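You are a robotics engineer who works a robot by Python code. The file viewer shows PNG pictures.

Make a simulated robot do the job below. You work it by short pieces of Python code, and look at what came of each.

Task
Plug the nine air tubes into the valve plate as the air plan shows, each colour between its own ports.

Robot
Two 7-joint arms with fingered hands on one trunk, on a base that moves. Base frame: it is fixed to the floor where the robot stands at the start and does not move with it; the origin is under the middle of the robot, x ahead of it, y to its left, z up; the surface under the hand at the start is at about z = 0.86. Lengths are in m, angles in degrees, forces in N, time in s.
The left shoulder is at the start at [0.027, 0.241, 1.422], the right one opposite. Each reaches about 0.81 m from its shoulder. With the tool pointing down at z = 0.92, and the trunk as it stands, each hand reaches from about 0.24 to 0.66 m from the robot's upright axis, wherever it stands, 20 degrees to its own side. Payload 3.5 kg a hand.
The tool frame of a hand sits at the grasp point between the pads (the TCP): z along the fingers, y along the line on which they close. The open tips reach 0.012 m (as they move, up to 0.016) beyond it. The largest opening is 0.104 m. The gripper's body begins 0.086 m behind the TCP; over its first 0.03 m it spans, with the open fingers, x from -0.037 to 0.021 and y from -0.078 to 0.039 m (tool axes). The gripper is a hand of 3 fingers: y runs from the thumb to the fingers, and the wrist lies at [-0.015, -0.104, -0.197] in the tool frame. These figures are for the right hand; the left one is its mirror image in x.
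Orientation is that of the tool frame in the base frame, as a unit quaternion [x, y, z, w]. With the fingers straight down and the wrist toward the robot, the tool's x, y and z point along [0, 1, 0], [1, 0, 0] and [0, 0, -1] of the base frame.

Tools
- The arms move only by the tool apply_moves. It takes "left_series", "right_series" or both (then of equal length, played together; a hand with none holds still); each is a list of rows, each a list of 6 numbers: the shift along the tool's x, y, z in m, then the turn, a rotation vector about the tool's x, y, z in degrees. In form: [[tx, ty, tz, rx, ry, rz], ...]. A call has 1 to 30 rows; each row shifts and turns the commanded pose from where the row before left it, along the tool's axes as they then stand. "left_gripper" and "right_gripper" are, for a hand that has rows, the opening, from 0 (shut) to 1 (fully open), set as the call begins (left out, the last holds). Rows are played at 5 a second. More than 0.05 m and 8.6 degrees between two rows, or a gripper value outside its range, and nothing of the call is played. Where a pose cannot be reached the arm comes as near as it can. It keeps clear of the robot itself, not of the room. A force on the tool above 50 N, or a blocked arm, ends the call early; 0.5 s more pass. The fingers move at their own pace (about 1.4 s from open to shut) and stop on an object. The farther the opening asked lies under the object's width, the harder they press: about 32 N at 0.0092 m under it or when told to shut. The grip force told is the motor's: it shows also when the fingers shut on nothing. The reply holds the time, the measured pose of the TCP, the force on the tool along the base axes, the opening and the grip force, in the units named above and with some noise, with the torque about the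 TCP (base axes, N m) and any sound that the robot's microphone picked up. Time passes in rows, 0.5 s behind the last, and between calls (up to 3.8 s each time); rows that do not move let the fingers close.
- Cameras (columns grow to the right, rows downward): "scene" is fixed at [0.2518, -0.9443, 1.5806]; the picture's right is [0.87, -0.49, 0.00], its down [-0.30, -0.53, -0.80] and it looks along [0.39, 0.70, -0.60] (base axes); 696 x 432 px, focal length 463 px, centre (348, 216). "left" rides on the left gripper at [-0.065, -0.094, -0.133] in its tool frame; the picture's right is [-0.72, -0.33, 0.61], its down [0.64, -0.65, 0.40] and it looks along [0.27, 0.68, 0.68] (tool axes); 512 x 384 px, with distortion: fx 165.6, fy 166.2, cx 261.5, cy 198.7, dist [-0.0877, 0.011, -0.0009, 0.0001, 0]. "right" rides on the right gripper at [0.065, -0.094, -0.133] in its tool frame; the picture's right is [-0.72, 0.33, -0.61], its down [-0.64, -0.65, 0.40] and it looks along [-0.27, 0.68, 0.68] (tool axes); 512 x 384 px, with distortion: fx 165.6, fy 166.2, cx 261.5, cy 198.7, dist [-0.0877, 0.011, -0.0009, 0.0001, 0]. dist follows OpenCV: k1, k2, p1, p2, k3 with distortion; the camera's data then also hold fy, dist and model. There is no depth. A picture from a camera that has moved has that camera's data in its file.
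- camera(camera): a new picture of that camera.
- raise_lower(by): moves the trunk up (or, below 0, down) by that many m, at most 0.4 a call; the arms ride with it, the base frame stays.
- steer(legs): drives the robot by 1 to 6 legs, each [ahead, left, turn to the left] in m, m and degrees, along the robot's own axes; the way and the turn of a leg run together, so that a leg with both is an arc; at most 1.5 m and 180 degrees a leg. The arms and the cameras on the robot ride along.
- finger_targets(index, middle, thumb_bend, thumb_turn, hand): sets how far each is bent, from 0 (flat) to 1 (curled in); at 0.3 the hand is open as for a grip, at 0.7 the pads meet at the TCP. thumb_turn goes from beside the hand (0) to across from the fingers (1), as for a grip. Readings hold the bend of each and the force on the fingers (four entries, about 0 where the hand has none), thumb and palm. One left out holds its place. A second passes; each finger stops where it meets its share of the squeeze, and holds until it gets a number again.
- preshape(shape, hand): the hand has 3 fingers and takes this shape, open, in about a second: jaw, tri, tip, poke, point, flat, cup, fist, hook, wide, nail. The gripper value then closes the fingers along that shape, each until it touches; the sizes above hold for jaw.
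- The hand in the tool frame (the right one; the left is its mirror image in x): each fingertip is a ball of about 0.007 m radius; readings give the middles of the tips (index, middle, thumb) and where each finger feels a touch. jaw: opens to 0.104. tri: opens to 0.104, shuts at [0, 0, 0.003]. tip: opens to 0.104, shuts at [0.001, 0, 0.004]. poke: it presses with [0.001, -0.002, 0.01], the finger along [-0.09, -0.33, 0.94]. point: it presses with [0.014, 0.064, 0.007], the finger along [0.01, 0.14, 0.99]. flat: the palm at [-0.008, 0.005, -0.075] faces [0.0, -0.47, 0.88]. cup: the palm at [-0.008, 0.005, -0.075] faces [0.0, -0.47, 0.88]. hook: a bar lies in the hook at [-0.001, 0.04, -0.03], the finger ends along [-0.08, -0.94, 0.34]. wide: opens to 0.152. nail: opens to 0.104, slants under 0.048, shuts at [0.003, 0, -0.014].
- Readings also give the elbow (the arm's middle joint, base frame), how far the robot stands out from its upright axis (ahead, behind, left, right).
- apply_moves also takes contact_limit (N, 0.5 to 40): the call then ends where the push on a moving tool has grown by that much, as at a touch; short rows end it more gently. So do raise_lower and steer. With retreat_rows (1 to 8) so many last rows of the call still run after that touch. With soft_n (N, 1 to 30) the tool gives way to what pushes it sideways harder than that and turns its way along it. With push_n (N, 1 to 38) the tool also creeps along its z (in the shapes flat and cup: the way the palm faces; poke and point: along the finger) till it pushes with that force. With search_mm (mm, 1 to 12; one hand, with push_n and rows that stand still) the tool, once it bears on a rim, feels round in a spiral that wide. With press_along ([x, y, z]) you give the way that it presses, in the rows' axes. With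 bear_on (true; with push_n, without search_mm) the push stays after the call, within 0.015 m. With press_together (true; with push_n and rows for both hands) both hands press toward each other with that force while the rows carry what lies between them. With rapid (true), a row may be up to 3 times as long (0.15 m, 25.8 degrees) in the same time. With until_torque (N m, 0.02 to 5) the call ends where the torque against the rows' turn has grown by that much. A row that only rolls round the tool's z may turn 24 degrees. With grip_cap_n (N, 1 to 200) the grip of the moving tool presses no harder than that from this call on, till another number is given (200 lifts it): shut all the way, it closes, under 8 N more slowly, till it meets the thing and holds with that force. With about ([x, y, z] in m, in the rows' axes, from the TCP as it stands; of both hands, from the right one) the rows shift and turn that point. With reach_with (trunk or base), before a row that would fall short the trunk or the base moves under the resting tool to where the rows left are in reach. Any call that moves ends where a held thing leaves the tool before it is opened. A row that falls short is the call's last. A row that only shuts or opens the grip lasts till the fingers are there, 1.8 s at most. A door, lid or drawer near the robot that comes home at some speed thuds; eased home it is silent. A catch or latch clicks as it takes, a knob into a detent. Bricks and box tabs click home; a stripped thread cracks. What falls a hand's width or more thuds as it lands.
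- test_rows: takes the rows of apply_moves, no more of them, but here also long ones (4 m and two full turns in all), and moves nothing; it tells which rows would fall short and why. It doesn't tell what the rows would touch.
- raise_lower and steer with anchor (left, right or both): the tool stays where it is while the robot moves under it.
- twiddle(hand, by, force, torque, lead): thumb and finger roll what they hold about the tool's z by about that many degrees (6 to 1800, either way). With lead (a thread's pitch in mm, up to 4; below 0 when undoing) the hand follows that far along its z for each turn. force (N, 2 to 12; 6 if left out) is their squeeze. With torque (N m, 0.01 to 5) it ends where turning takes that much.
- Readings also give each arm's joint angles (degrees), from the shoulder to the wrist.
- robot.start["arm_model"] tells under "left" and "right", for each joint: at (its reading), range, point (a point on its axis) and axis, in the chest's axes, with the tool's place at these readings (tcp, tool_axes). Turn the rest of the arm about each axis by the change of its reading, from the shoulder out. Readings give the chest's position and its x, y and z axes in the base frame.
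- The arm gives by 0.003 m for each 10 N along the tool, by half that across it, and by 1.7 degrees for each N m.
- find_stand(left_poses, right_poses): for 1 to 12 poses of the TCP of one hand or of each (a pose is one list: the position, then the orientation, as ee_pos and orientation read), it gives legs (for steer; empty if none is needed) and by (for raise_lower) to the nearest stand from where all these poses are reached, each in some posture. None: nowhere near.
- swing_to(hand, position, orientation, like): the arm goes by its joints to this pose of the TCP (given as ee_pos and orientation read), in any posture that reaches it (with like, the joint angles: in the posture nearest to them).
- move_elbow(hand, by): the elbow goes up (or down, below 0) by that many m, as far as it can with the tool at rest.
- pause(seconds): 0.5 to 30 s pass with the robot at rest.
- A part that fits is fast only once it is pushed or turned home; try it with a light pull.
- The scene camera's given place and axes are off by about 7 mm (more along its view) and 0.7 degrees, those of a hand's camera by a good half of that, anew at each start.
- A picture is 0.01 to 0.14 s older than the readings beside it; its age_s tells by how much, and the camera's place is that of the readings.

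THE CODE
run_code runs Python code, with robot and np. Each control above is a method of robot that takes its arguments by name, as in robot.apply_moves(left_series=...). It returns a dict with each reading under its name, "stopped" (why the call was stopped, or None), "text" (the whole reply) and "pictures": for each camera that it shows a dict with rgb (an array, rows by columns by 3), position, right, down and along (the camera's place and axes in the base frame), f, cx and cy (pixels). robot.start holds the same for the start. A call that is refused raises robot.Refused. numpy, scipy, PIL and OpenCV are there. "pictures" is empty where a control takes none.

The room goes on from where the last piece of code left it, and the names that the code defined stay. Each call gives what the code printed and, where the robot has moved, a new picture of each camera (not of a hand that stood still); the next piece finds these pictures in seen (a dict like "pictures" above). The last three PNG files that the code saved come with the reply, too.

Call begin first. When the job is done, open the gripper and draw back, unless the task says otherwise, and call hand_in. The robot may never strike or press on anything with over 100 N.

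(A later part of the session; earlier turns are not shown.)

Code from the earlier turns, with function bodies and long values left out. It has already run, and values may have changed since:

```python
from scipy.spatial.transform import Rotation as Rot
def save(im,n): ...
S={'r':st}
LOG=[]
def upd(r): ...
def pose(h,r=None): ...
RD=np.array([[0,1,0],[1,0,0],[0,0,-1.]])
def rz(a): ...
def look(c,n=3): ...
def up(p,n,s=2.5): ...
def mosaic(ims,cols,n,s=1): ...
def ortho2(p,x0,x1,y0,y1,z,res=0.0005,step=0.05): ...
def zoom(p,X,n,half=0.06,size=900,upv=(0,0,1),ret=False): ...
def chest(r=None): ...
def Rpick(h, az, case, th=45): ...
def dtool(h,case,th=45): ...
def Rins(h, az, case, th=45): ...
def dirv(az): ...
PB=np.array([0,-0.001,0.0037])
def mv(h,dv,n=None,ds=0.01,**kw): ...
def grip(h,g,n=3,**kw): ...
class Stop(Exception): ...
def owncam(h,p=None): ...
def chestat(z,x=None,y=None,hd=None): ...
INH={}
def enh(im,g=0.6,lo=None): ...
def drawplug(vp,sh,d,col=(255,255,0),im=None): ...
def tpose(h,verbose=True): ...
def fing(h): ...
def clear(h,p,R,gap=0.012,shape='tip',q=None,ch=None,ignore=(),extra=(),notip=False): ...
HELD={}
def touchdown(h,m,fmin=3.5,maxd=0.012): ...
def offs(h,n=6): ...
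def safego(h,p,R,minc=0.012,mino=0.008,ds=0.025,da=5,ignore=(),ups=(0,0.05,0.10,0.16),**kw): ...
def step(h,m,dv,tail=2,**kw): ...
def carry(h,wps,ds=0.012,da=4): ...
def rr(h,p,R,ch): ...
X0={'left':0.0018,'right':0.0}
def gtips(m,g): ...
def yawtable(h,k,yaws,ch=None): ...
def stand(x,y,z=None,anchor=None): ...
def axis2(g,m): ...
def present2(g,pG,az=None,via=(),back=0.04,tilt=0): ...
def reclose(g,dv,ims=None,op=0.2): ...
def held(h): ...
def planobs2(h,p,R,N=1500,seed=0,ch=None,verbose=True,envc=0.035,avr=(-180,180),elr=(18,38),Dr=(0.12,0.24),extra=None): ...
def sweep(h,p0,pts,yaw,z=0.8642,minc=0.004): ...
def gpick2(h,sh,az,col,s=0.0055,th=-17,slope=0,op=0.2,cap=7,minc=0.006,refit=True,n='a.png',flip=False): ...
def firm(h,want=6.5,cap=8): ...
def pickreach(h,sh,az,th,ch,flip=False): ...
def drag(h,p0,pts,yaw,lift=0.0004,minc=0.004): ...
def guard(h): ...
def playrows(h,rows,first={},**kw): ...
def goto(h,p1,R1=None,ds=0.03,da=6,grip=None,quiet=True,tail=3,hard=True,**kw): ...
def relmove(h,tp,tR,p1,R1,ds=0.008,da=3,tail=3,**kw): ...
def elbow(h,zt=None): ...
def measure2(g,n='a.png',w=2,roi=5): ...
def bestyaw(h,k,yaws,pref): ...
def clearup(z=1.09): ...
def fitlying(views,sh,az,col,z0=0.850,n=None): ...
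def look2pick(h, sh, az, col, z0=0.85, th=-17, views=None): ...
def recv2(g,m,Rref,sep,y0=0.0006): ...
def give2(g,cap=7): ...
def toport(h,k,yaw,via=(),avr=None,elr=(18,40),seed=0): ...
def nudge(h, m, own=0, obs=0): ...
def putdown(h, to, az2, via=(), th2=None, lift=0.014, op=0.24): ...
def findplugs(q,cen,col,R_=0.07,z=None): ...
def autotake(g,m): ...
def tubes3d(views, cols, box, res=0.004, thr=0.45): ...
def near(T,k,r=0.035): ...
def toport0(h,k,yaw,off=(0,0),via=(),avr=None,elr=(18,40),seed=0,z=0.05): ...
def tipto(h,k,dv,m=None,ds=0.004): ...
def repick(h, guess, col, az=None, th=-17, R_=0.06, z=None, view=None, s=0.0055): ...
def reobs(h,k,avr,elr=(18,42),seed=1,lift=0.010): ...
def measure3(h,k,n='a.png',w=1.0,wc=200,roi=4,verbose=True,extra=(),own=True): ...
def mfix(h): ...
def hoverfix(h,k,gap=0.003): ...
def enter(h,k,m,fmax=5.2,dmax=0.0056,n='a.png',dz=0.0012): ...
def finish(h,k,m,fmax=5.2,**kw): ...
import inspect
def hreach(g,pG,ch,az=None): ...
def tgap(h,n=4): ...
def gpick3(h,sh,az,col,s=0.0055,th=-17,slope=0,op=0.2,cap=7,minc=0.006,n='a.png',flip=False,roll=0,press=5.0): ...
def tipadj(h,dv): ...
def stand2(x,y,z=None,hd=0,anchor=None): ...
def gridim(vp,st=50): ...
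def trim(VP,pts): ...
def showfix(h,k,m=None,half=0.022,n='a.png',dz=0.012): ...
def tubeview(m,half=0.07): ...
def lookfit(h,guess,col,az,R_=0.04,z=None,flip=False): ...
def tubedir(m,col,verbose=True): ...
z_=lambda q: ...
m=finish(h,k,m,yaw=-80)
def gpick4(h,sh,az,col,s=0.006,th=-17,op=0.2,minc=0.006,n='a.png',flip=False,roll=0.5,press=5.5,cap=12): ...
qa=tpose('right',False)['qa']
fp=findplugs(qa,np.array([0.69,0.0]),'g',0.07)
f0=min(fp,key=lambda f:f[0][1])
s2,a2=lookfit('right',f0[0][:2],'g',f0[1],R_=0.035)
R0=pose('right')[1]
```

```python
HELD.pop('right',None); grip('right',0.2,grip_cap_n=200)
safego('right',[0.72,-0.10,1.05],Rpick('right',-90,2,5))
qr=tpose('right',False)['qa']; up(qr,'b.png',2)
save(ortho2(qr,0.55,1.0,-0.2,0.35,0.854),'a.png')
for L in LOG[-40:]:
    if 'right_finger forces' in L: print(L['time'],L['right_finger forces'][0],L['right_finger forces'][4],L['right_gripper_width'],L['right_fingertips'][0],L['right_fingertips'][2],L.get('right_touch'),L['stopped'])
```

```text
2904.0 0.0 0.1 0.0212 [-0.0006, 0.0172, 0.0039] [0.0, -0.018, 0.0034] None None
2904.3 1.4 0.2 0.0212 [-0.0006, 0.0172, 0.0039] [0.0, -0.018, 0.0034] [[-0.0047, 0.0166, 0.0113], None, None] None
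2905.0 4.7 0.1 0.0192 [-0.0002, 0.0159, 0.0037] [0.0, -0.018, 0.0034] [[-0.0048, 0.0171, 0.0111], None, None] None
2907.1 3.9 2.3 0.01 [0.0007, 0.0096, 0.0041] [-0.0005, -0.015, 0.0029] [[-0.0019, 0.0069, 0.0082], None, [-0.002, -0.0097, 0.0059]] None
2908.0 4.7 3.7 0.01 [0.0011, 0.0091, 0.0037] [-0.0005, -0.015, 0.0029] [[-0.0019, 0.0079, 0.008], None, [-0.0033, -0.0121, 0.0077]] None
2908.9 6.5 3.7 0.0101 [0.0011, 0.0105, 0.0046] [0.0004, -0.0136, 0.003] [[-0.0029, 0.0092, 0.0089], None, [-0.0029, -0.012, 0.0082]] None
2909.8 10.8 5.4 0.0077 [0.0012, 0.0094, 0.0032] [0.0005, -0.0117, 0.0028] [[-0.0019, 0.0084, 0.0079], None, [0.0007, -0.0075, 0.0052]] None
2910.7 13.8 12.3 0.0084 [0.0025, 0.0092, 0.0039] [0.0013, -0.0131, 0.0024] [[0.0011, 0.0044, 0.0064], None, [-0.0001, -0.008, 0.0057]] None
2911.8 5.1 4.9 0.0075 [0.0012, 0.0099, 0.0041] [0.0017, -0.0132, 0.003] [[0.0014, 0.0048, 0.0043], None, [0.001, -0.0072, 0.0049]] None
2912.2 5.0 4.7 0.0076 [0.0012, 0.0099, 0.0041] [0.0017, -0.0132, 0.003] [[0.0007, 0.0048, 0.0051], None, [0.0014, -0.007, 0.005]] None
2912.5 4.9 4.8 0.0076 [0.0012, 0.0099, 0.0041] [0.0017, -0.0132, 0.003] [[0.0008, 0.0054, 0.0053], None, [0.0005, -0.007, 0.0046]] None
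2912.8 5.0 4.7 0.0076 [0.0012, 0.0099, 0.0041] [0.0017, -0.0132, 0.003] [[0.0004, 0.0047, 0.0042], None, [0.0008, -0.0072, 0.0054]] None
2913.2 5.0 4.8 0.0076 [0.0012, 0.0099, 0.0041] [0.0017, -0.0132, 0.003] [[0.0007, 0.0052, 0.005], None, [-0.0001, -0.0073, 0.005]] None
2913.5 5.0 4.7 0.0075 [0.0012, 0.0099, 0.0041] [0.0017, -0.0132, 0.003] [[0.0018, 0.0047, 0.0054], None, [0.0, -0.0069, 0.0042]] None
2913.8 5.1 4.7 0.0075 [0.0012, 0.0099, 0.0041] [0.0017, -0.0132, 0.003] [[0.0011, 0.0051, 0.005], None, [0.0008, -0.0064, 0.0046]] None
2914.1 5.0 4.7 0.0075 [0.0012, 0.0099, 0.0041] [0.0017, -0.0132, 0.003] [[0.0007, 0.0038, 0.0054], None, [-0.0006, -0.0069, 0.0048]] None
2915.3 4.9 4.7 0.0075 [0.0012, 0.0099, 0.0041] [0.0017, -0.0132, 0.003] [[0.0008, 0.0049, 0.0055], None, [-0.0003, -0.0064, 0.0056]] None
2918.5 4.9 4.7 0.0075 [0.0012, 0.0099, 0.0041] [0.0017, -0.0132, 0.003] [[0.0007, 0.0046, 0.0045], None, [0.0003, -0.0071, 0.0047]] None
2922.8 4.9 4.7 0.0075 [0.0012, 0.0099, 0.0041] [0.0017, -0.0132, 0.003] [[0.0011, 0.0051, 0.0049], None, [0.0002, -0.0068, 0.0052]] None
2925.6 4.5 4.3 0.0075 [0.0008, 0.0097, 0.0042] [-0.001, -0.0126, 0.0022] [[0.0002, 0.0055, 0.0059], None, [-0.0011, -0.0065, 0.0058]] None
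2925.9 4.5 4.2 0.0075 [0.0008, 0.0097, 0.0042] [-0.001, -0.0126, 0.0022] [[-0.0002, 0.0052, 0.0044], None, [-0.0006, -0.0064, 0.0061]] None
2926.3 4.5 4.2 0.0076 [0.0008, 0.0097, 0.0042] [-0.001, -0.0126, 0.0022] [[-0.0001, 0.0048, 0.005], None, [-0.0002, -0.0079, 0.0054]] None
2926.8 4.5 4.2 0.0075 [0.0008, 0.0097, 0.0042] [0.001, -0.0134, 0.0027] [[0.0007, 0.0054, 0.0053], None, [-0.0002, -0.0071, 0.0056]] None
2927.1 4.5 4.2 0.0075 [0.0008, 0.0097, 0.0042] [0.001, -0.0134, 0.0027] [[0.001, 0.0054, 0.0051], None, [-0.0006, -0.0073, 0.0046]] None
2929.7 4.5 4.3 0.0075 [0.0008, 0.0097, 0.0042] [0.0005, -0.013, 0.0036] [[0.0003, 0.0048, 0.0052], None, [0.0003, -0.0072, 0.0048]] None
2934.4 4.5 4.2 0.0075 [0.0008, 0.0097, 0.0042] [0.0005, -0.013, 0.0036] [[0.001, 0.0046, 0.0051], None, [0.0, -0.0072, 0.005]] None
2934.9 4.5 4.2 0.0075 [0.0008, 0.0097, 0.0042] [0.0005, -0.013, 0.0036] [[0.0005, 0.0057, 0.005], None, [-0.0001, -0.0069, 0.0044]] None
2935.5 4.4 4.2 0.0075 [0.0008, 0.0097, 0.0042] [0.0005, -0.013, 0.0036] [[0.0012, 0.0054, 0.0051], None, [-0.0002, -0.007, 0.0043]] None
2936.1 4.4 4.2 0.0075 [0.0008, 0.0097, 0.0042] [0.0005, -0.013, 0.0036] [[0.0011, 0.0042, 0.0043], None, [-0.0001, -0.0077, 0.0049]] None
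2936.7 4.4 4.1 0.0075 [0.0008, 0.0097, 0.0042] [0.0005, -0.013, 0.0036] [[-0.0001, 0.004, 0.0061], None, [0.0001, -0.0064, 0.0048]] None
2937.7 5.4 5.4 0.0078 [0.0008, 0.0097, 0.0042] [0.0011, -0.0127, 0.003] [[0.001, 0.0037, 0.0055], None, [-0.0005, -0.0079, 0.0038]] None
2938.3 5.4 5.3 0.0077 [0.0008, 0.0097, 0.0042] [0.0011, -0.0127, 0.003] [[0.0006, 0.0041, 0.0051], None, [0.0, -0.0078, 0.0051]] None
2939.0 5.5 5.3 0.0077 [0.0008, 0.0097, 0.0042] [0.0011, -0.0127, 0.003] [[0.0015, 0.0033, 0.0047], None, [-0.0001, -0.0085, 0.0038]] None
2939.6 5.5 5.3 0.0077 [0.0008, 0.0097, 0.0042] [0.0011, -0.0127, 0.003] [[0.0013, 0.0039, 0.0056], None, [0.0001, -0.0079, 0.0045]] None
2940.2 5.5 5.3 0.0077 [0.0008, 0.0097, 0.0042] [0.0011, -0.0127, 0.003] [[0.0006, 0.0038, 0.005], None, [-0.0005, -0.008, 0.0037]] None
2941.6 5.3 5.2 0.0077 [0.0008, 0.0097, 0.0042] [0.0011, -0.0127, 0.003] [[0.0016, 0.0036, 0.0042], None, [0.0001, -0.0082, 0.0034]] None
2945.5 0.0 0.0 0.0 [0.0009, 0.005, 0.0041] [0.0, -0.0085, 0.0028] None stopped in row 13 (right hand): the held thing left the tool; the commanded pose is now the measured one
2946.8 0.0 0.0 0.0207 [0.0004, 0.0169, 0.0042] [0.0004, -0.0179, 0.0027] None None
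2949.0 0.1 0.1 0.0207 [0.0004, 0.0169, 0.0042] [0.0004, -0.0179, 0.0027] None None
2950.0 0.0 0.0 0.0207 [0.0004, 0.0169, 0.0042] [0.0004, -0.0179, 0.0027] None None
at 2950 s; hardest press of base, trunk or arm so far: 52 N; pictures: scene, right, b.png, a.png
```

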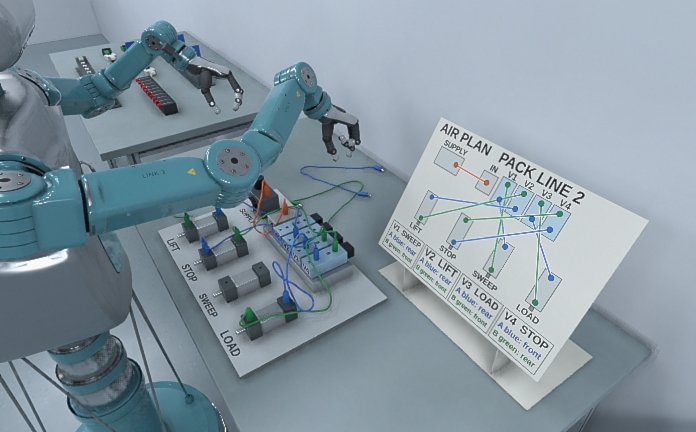

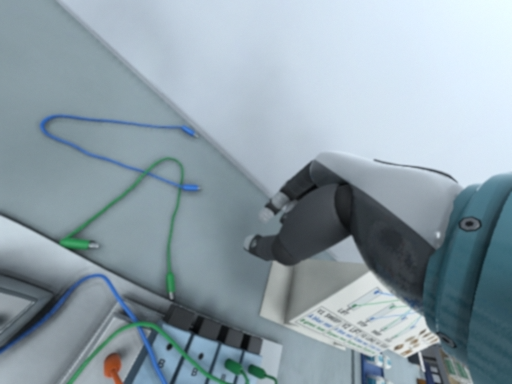

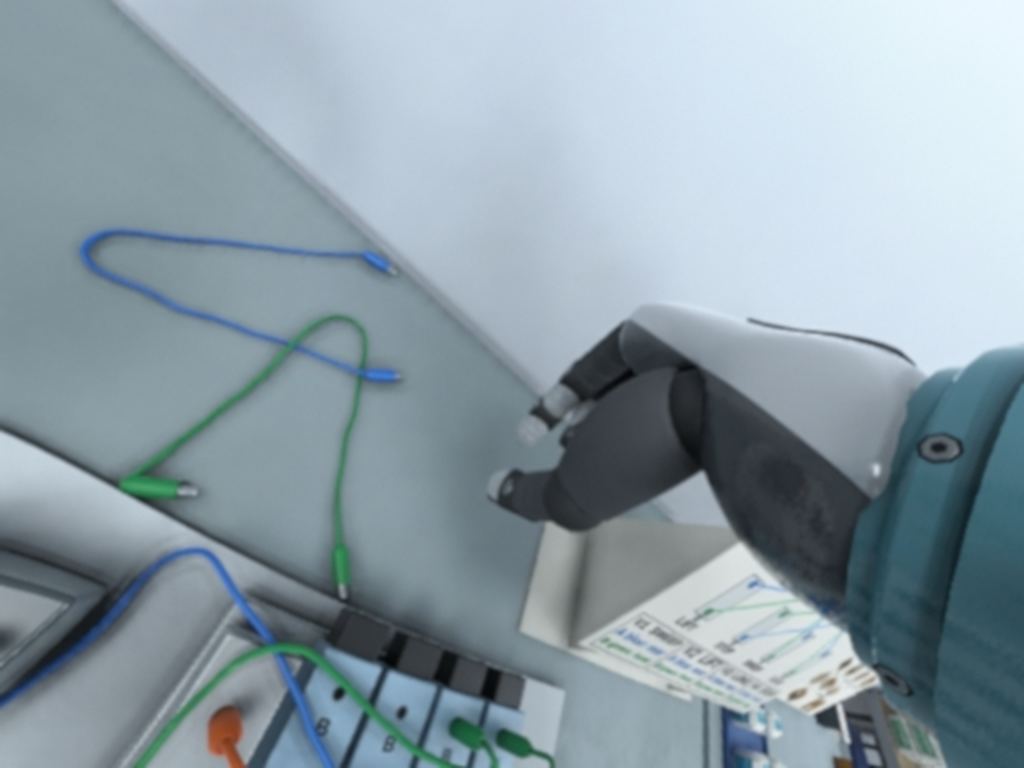

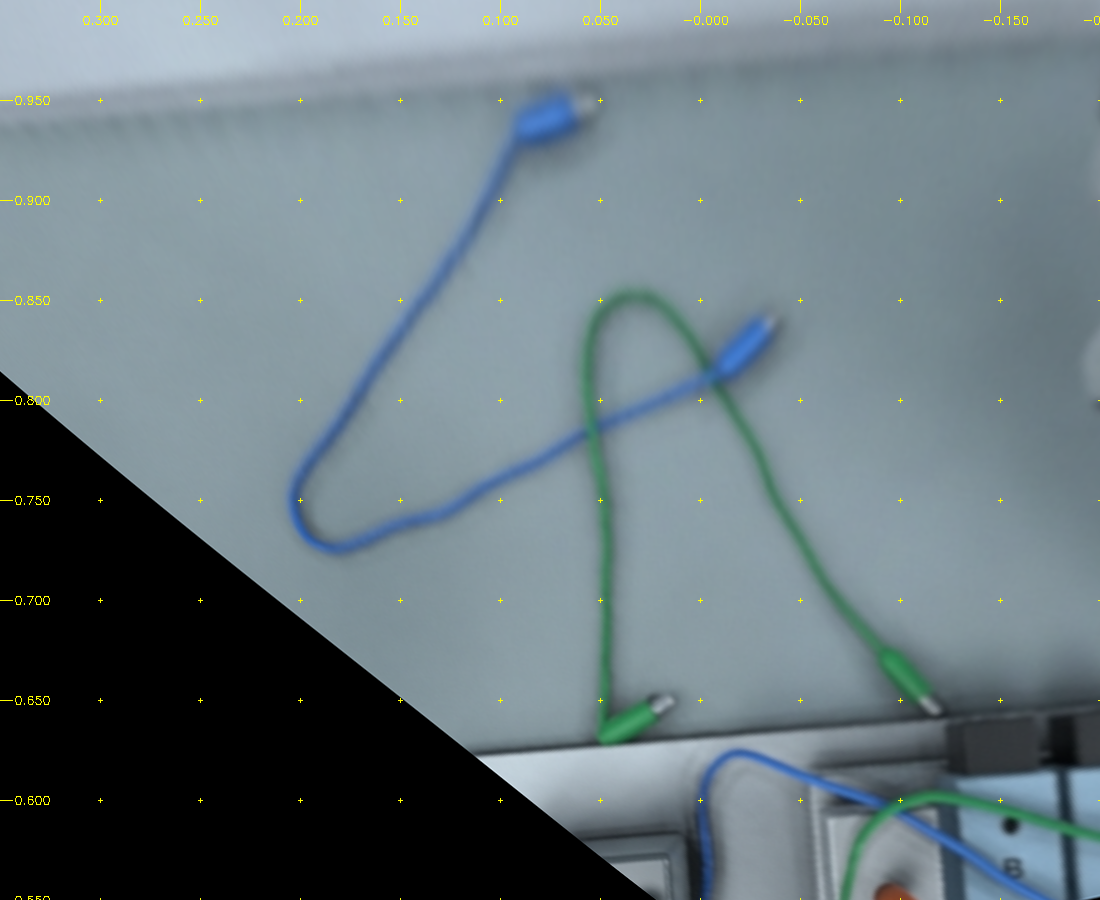

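```python
safego('right',[0.58,-0.25,1.12],Rins('right',80,2,60))
for yaw in (-30,-60):
    print(yaw,[(b,[rr('left',np.r_[p,0.8624],rz(yaw)@RD,chestat(1.21,*b)) for p in ((0.765,0.165),(0.58,0.235))]) for b in ((0.06,-0.07,0),(0.06,0.0,0),(0.06,-0.07,-15))])
stand2(0.06,-0.04,1.21,0)
drag('left',(0.765,0.163),[(0.70,0.215),(0.585,0.235)],-45)
ql=tpose('left',False)['qa']; qr=tpose('right',False)['qa']
save(ortho2(qr,0.5,1.0,-0.2,0.4,0.854),'a.png')
```

```text
-30 [((0.06, -0.07, 0), [21, 45]), ((0.06, 0.0, 0), [25, 40]), ((0.06, -0.07, -15), [60, 33])]
-60 [((0.06, -0.07, 0), [-1, 47]), ((0.06, 0.0, 0), [-1, 49]), ((0.06, -0.07, -15), [30, 47])]
steer None [0.0658, -0.038, 0.3]
trunk None
[0.1069, -0.0365, 1.2109] [0.5451, 0.2049, 1.0818] [0.5932, -0.2216, 1.0912]
no path [(0, np.float64(0.036), 0.361, np.float64(0.005), 'table'), (0, np.float64(0.036), 0.361, np.float64(0.007), 'table'), (0.05, np.float64(0.036), 0.346, np.float64(0.028), 'table'), (0.1, np.float64(0.036), 0.344, np.float64(0.021), 'table'), (0.16, np.float64(0.036), 0.341, np.float64(0.035), 'table')]
Traceback (most recent call last):
  File "code299", line 5, in <module>
    drag('left',(0.765,0.163),[(0.70,0.215),(0.585,0.235)],-45)
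    ~~~~^^^^^^^^^^^^^^^^^^^^^^^^^^^^^^^^^^^^^^^^^^^^^^^^^^^^^^^
  File "code170", line 5, in drag
    p=np.r_[p0,0.8624]-off; safego(h,p+[0,0,0.035],R,minc=minc)
                            ~~~~~~^^^^^^^^^^^^^^^^^^^^^^^^^^^^^
  File "code71", line 33, in safego
    print('no path',best); raise Stop('no path')
                           ^^^^^^^^^^^^^^^^^^^^^
Stop: no path
at 2960 s; hardest press of base, trunk or arm so far: 52 N; pictures: scene, right, left
```

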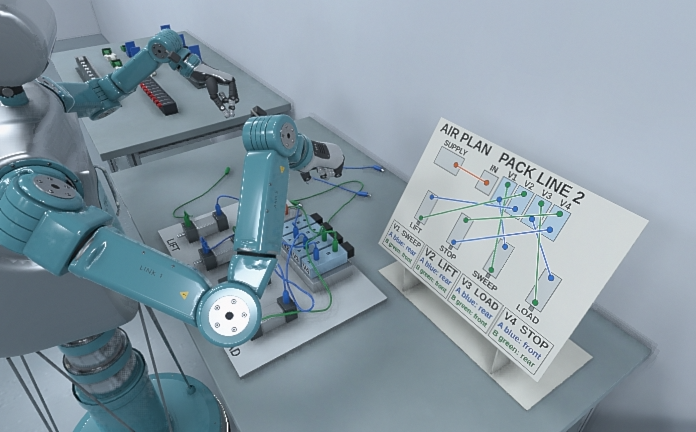

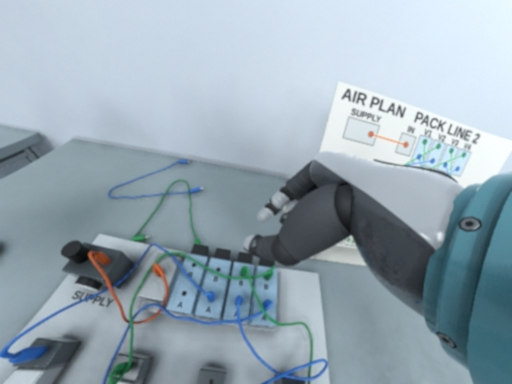

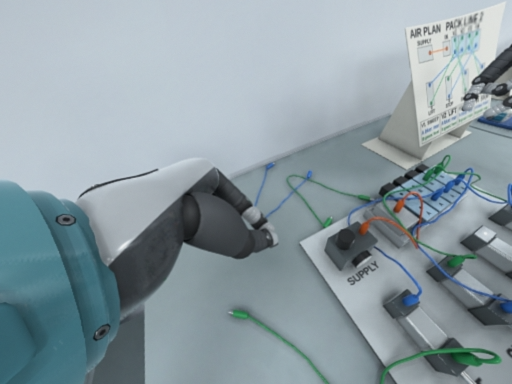

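```python
stand2(0.05,-0.04,1.21,-15)
print([[rr('left',np.r_[p,0.8624],rz(yaw)@RD,chest()) for p in ((0.765,0.165),(0.58,0.235))] for yaw in (-15,-30)])
drag('left',(0.765,0.163),[(0.70,0.215),(0.585,0.235)],-30)
ql=tpose('left',False)['qa']; qr=tpose('right',False)['qa']
up(ql,'b.png',2)
save(ortho2(qr,0.5,1.0,-0.2,0.4,0.854),'a.png')
```

```text
steer None [0.0459, -0.0379, 0.4]
steer None [0.0493, -0.0384, -15.3]
[0.0901, -0.053, 1.2105] [0.5766, 0.0657, 1.0805] [0.509, -0.3602, 1.0924]
[[61, 28], [55, 33]]
table touch z 0.8621 [-0.43, 0.03, 2.29]
[0.6978, 0.213, 0.8627] [1.1, -0.7, 3.2]
[0.5863, 0.2323, 0.8636] [0.7, -0.8, 2.6]
at 2988 s; hardest press of base, trunk or arm so far: 52 N; pictures: scene, right, left, b.png, a.png
```

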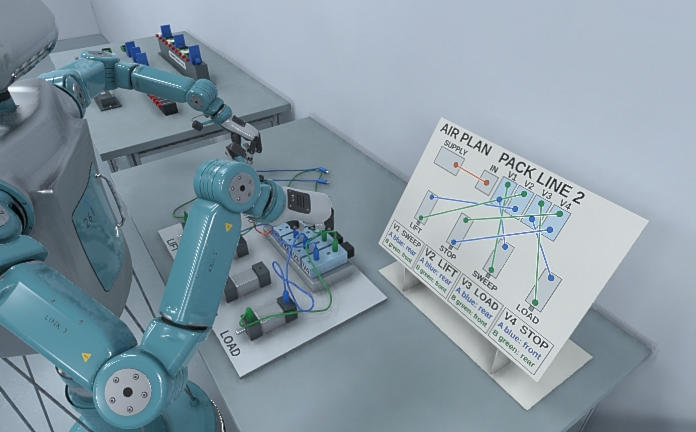

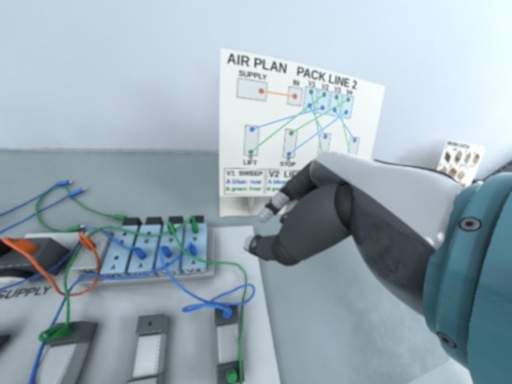

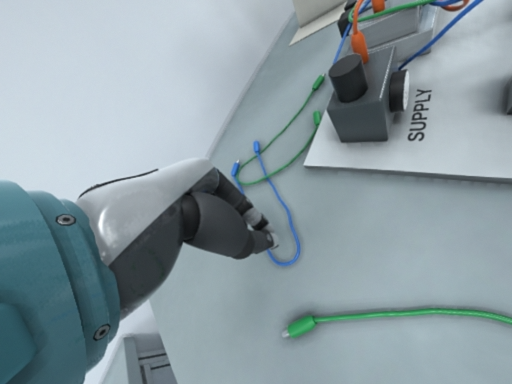

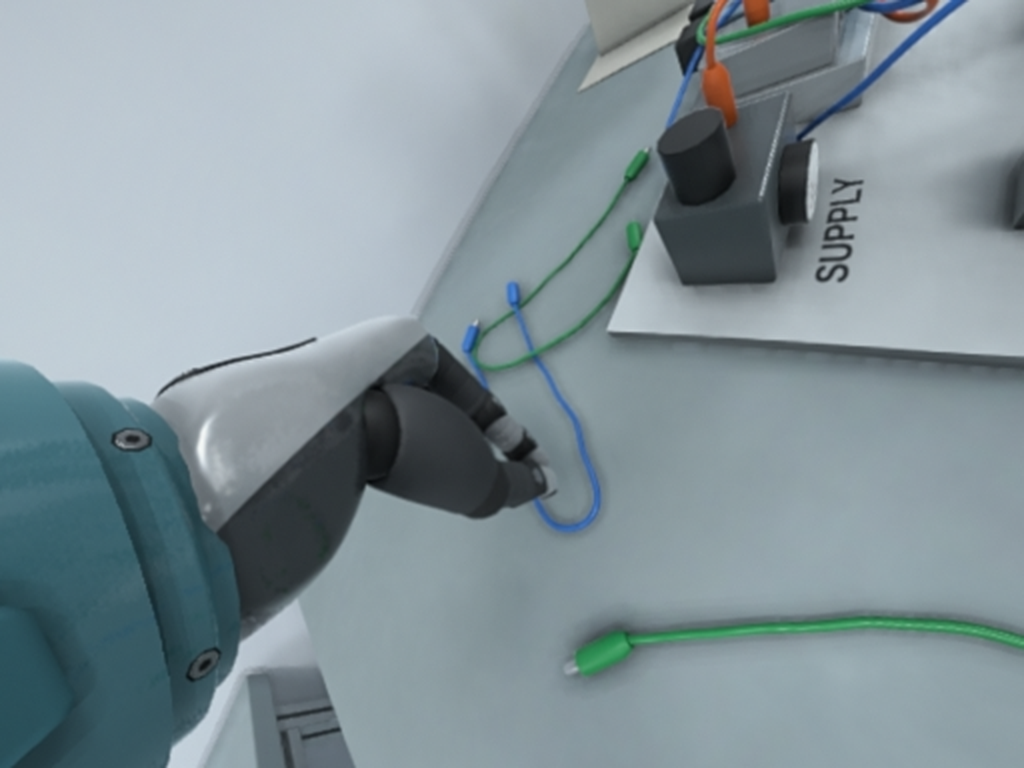

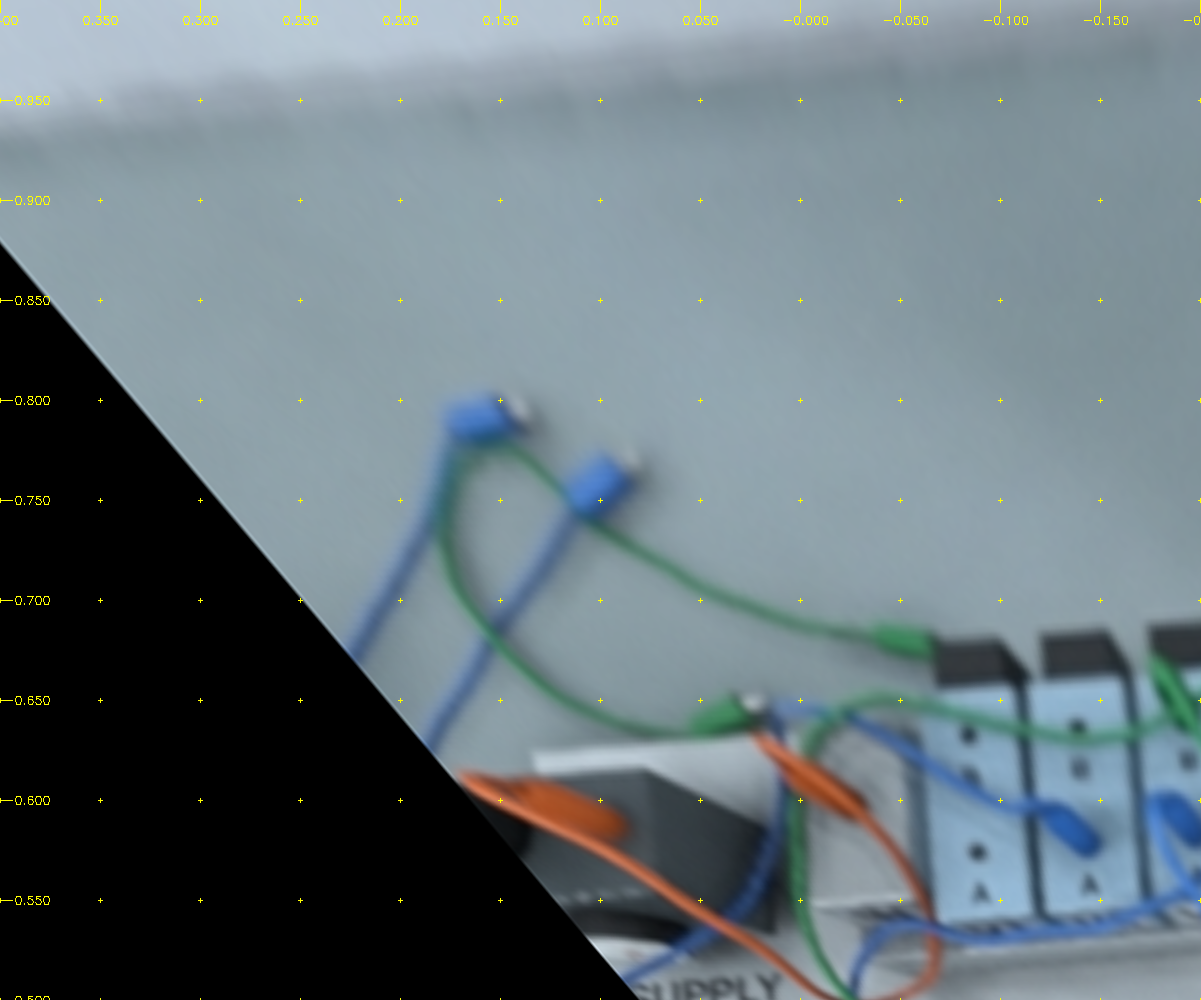

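```python
safego('left',[0.76,0.10,0.93],Rpick('left',20,2,0))
ql=tpose('left',False)['qa']; up(ql,'b.png',2)
save(ortho2(ql,0.58,0.88,-0.12,0.28,0.854,res=0.0004),'a.png')
mosaic([enh(zoom(look('left',4),X,None,0.03,450)['rgb']) for X in ([0.745,0.11,0.854],[0.68,0.15,0.854],[0.775,0.165,0.854])],3,'c.png')
```

```text
at 2996 s; hardest press of base, trunk or arm so far: 52 N; pictures: scene, left, b.png, a.png, c.png
```

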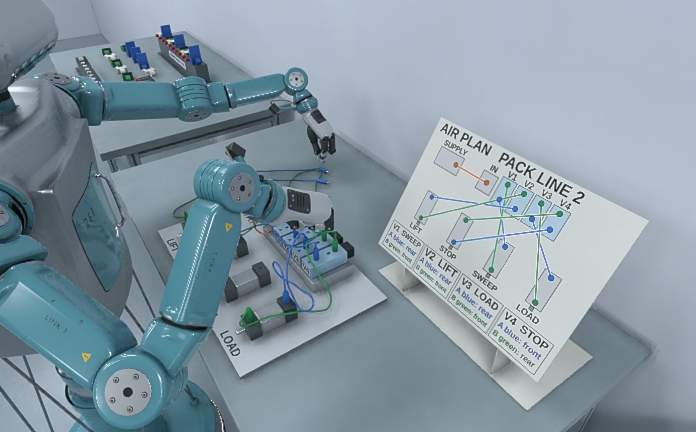

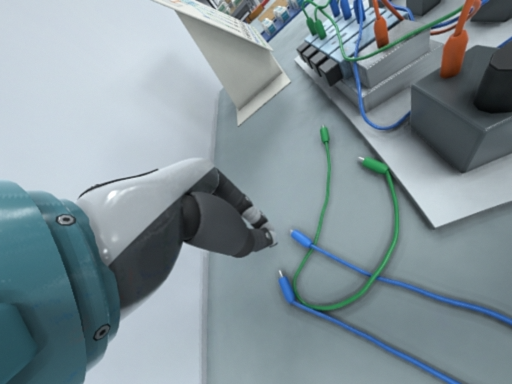

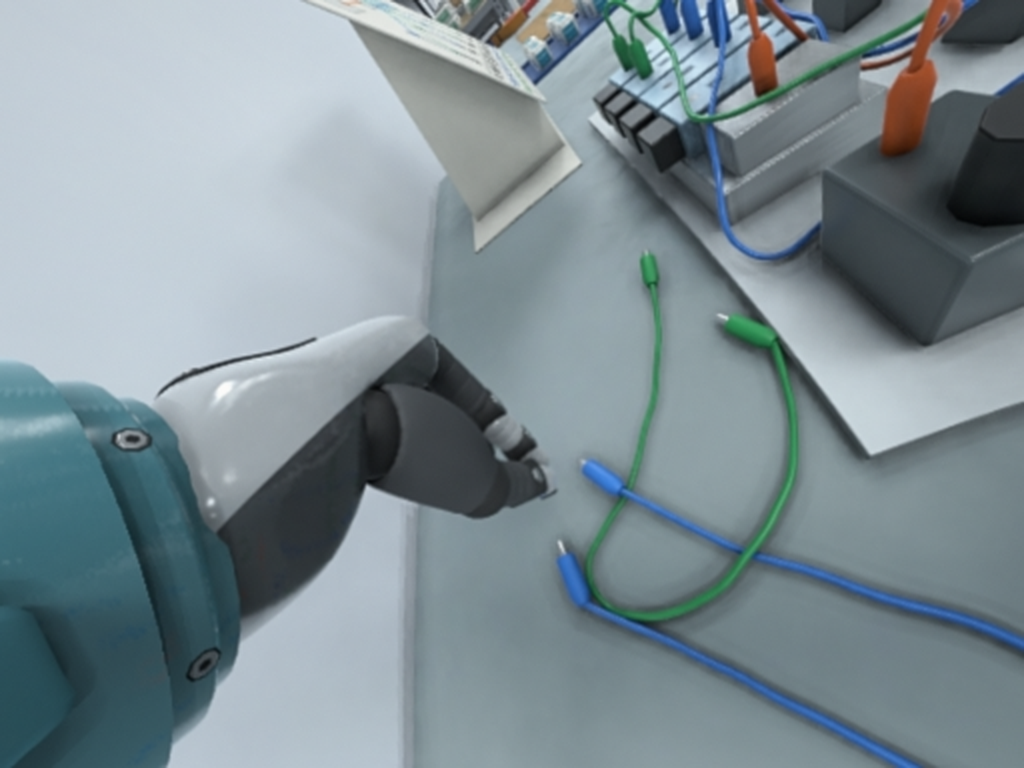

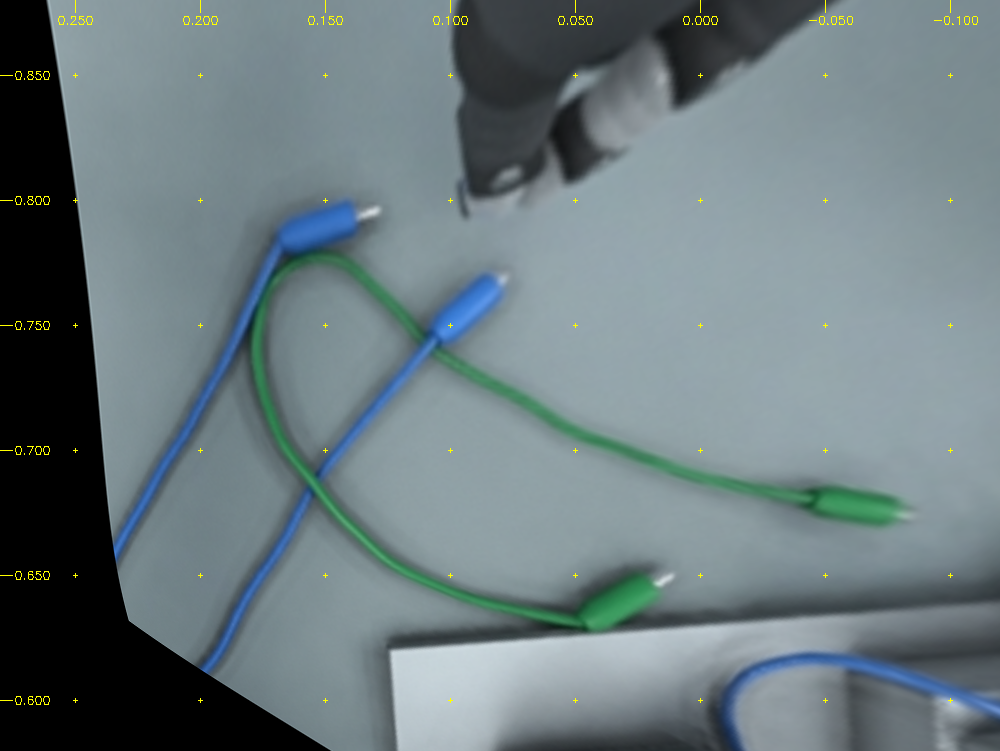

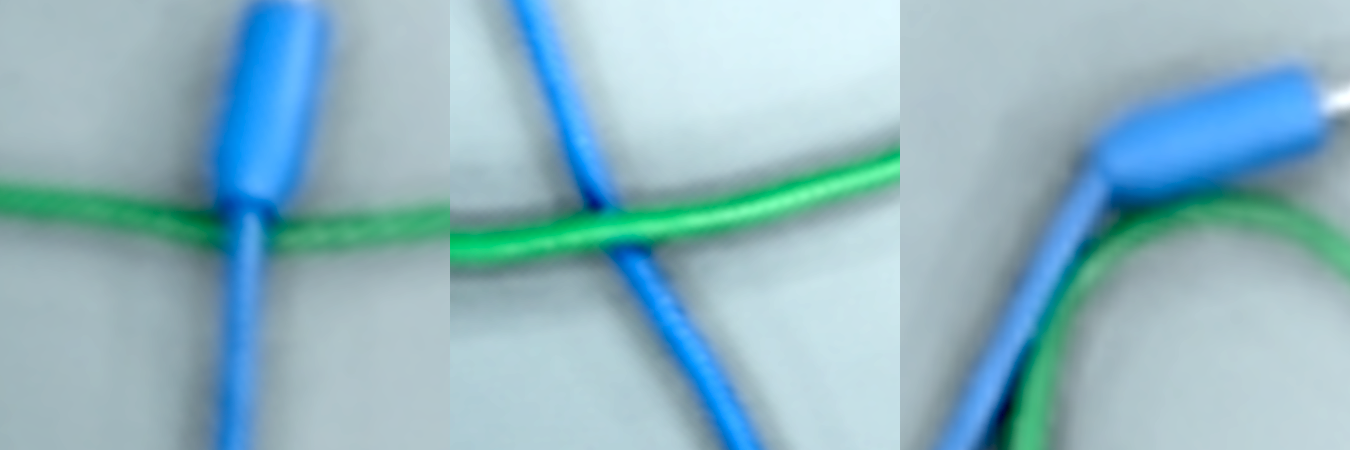

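```python
fp=findplugs(ql,np.array([0.76,0.09]),'b',0.04); print([(np.round(f[0],3).tolist(),round(f[1]),f[2]) for f in fp])
for b in ((0.06,0.1,0),(0.06,0.15,0),(0.06,0.1,15),(0.06,0.15,15)):
    ch=chestat(1.22,*b); print(b,[(th,pickreach('right',(0.765,0.083),-40,th,ch),pickreach('right',(0.722,0.124),-40,th,ch)) for th in (0,14)],[(th,pickreach('right',(0.678,-0.075),-100,th,ch)) for th in (-17,-30,-40)])
for th in (-17,-30,-40): print(th,clear('right',np.r_[0.678,-0.07,0.8624],Rpick('right',-100,2,th),0.024,ignore=('table',)),clear('right',np.r_[0.75,-0.07,0.8624],Rpick('right',-90,2,th),0.024,notip=True))
```

```text
[([0.763, 0.086, 0.856], -48, 390)]
(0.06, 0.1, 0) [(0, -1, -1), (14, -1, 16)] [(-17, 52), (-30, 56), (-40, 59)]
(0.06, 0.15, 0) [(0, -1, 17), (14, -1, 25)] [(-17, 58), (-30, 62), (-40, 65)]
(0.06, 0.1, 15) [(0, 39, 48), (14, 48, 47)] [(-17, 44), (-30, 45), (-40, 48)]
(0.06, 0.15, 15) [(0, 45, 56), (14, 56, 55)] [(-17, 45), (-30, 48), (-40, 52)]
-17 (4.9, 'f', 'manif') (19.7, 'f', 'table')
-30 (-10.0, 'f', 'valves') (18.3, 'f', 'table')
-40 (-18.7, 'f', 'valves') (16.7, 'f', 'table')
at 2996 s; hardest press of base, trunk or arm so far: 52 N; pictures: none, as the robot has not moved
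```

```python
safego('left',[0.58,0.16,1.10],Rins('left',-90,2,60))
clearup(1.10)
stand2(0.045,0.12,1.22,15)
s2,a2=lookfit('right',(0.763,0.086),'b',-48,R_=0.035)
g=gpick4('right',s2,a2,'b',s=0.009,th=5,cap=10)
putdown('right',(0.724,0.122),-43,lift=0.014)
qr=tpose('right',False)['qa']; save(ortho2(qr,0.58,0.88,-0.12,0.28,0.854,res=0.0004),'b.png')
```

```text
steer None [0.0431, 0.12, -15.5]
steer None [0.0444, 0.1221, 14.9]
[0.087, 0.1313, 1.2112] [0.4045, 0.5607, 1.1024] [0.6053, 0.0746, 1.1003]
no path [(0, np.float64(0.055), 0.361, np.float64(0.026), 'table'), (0, np.float64(0.055), 0.361, np.float64(0.025), 'table'), (0.05, np.float64(0.055), 0.361, np.float64(0.027), 'table'), (0.1, np.float64(0.055), 0.361, np.float64(0.039), 'table'), (0.16, np.float64(0.055), 0.361, np.float64(0.052), 'table')]
Traceback (most recent call last):
  File "code303", line 4, in <module>
    s2,a2=lookfit('right',(0.763,0.086),'b',-48,R_=0.035)
          ~~~~~~~^^^^^^^^^^^^^^^^^^^^^^^^^^^^^^^^^^^^^^^^
  File "code281", line 6, in lookfit
    safego(h,p,R); view=tpose(h,False)['qa']
    ~~~~~~^^^^^^^
  File "code71", line 33, in safego
    print('no path',best); raise Stop('no path')
                           ^^^^^^^^^^^^^^^^^^^^^
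Stop: no path
at 3007 s; hardest press of base, trunk or arm so far: 52 N; pictures: scene, right, left
```

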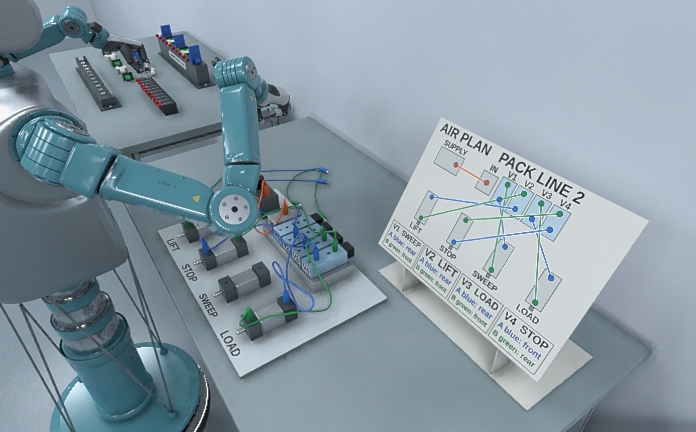

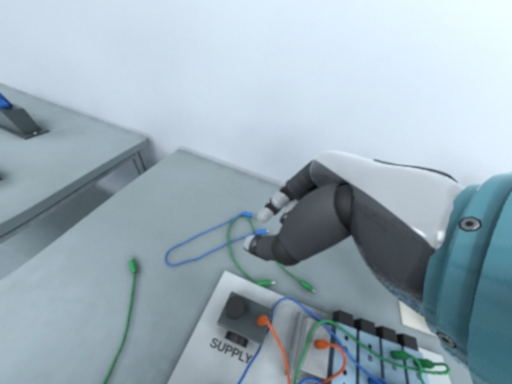

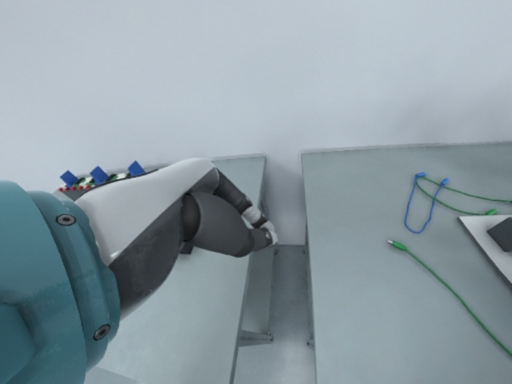

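```python
exec(inspect.getsource(lookfit).replace('flip=False):','flip=False,th=-12):').replace('else 2,-12)','else 2,th)').replace('def lookfit(','def lookfit2('),globals())
stand2(0.06,0.14,None,15)
s2,a2=lookfit2('right',(0.763,0.086),'b',-48,R_=0.035,th=15)
g=gpick4('right',s2,a2,'b',s=0.009,th=10,cap=10)
putdown('right',(0.724,0.122),-43,lift=0.014)
qr=tpose('right',False)['qa']; save(ortho2(qr,0.58,0.88,-0.12,0.28,0.854,res=0.0004),'b.png')
```

```text
steer None [0.0606, 0.1366, 15.0]
[0.1021, 0.1503, 1.211] [0.4197, 0.5809, 1.1005] [0.6201, 0.0931, 1.101]
pnp 0 [([0.762, 0.087, 0.856], -47, 430)]
[0.7625 0.0864 0.8562] -48.4 0.15
touch True [-1.  -0.8 -0.2] [3.1, 0.0, 0.0, 0.0, 0.4, 0.0] [0.6, -0.6, 3.0]
pressed 1 [7.8, 0.0, 0.0, 0.1, 1.7, 0.1] [1.21, 0.09, 6.27]
closed [12.3, 0.1, 0.0, 0.0, 8.6, 0.0] [1.13, 0.25, 6.13]
tips=[[0.0009, 0.0108, 0.0037], [-0.008, -0.0013, -0.058], [0.0017, -0.0114, 0.0025]] ff=[7.5, 0.0, 0.1, 0.0, 6.9, 0.1] g=10.1 w=0.0089 F=[0.5, 0.5, -0.2]
contact offset mm (index,thumb) [1.1 2.8] plug offset ~3.9 gap 22.2 Tn [4.9 5.5] Cn [3.8 2.8] Ty [ 5.8 -5.7] [7.6, 0.0, 0.0, 0.1, 7.0, 0.0]
gap,force (22.2, 7.0)
carried [7.2, 0.0, 0.1, 0.0, 6.8, 0.0] [-1.1, -0.1, -0.4]
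at 3033 s; hardest press of base, trunk or arm so far: 52 N; pictures: scene, right, left, a.png, b.png
```

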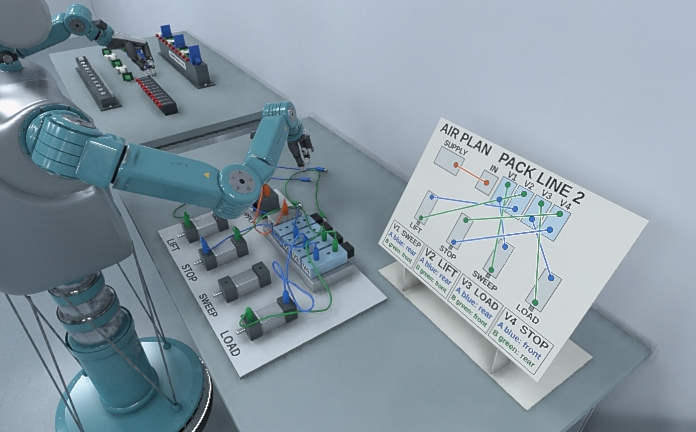

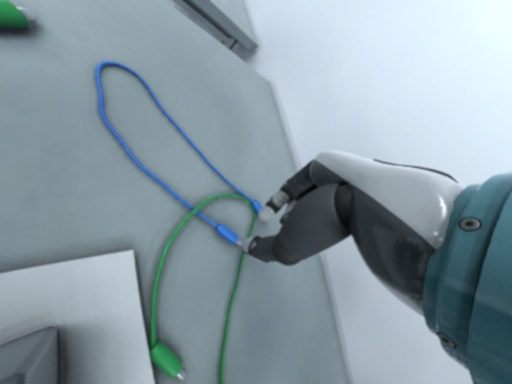

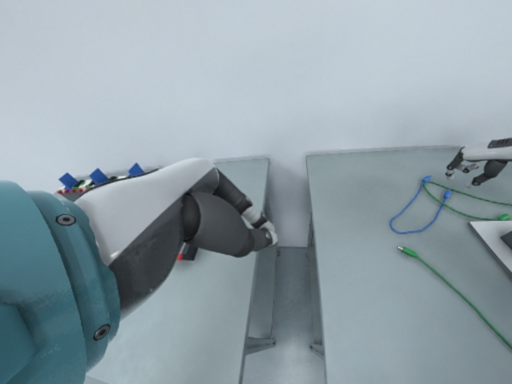

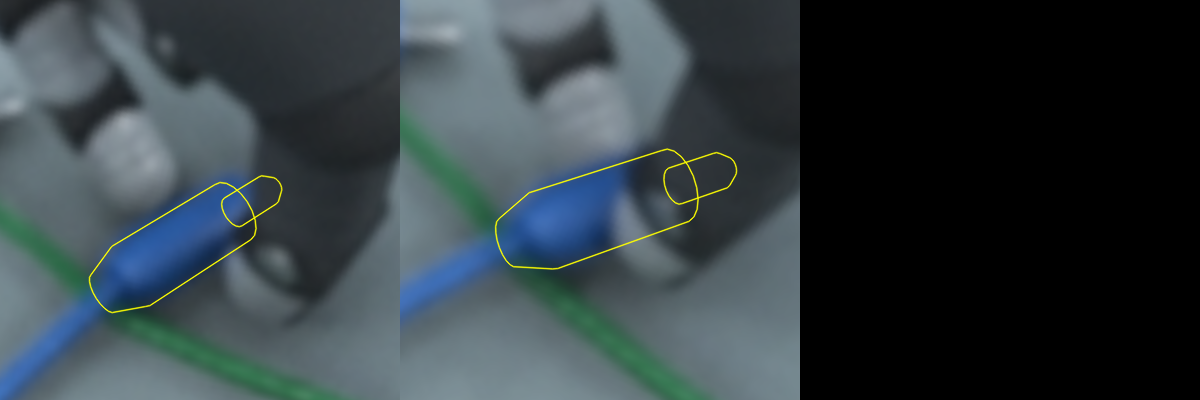

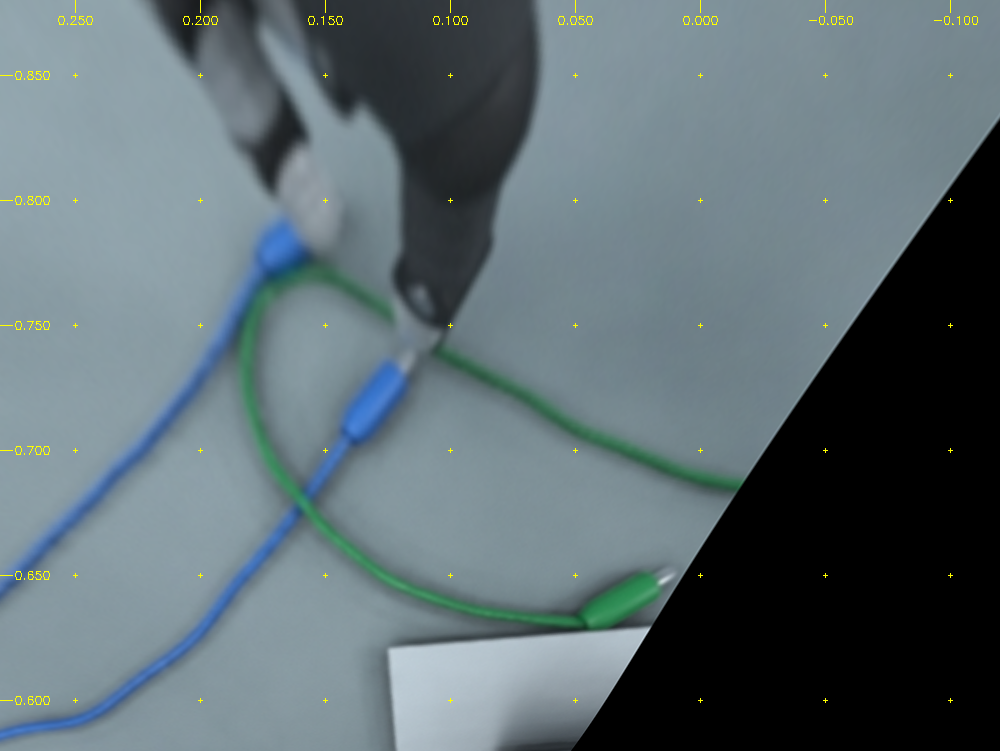

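```python
mv('right',[0,0,0.08]); qr=tpose('right',False)['qa']; save(ortho2(qr,0.45,0.85,0.0,0.55,0.853,res=0.0005),'a.png')
```

```text
at 3035 s; hardest press of base, trunk or arm so far: 52 N; pictures: scene, right, a.png
```

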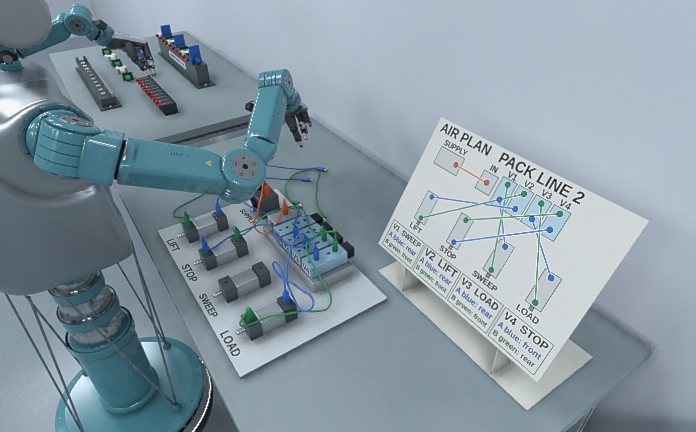

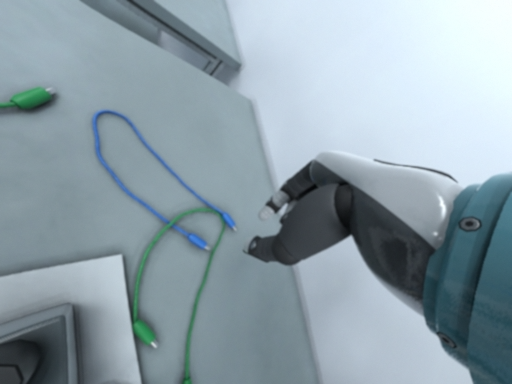

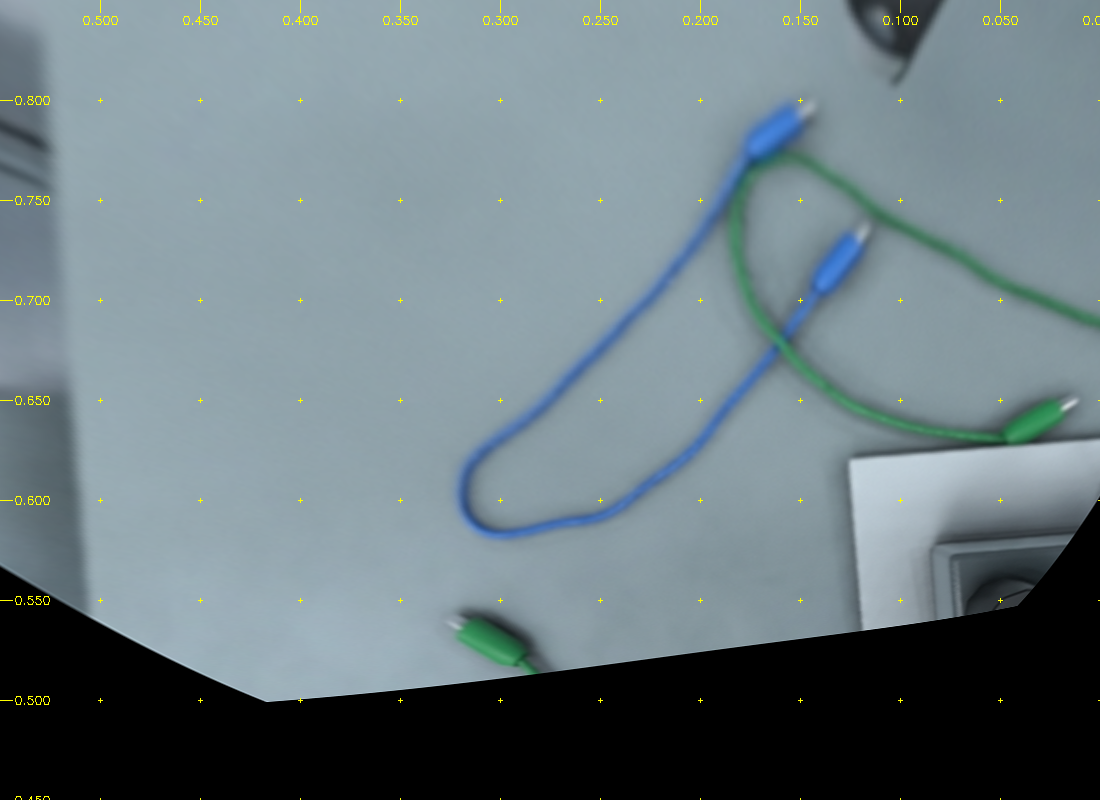

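```python
safego('right',[0.62,-0.02,1.10],Rins('right',95,2,55))
stand2(0.04,0.12,1.23,0)
print([[rr('left',np.r_[p,0.8624],rz(yaw)@RD,chest()) for p in ((0.615,0.275),(0.60,0.43))] for yaw in (-30,-45,-60)])
drag('left',(0.617,0.272),[(0.605,0.33),(0.60,0.43)],-50)
safego('left',[0.70,0.22,0.97],Rpick('left',20,2,0))
ql=tpose('left',False)['qa']; save(ortho2(ql,0.45,0.85,-0.1,0.5,0.853,res=0.0005),'a.png')
```

```text
trunk None
steer None [0.0413, 0.1232, 15.1]
steer None [0.0399, 0.1192, -0.0]
[0.0767, 0.1213, 1.2309] [0.5033, 0.4518, 1.1214] [0.5382, -0.1812, 1.1198]
[[55, 56], [60, 58], [58, 46]]
table touch z 0.8623 [0.24, -0.23, 2.77]
[0.6031, 0.3286, 0.8629] [-0.6, -2.0, 3.6]
[0.6011, 0.4266, 0.8636] [0.8, -0.9, 2.5]
at 3071 s; hardest press of base, trunk or arm so far: 52 N; pictures: scene, right, left, a.png
```

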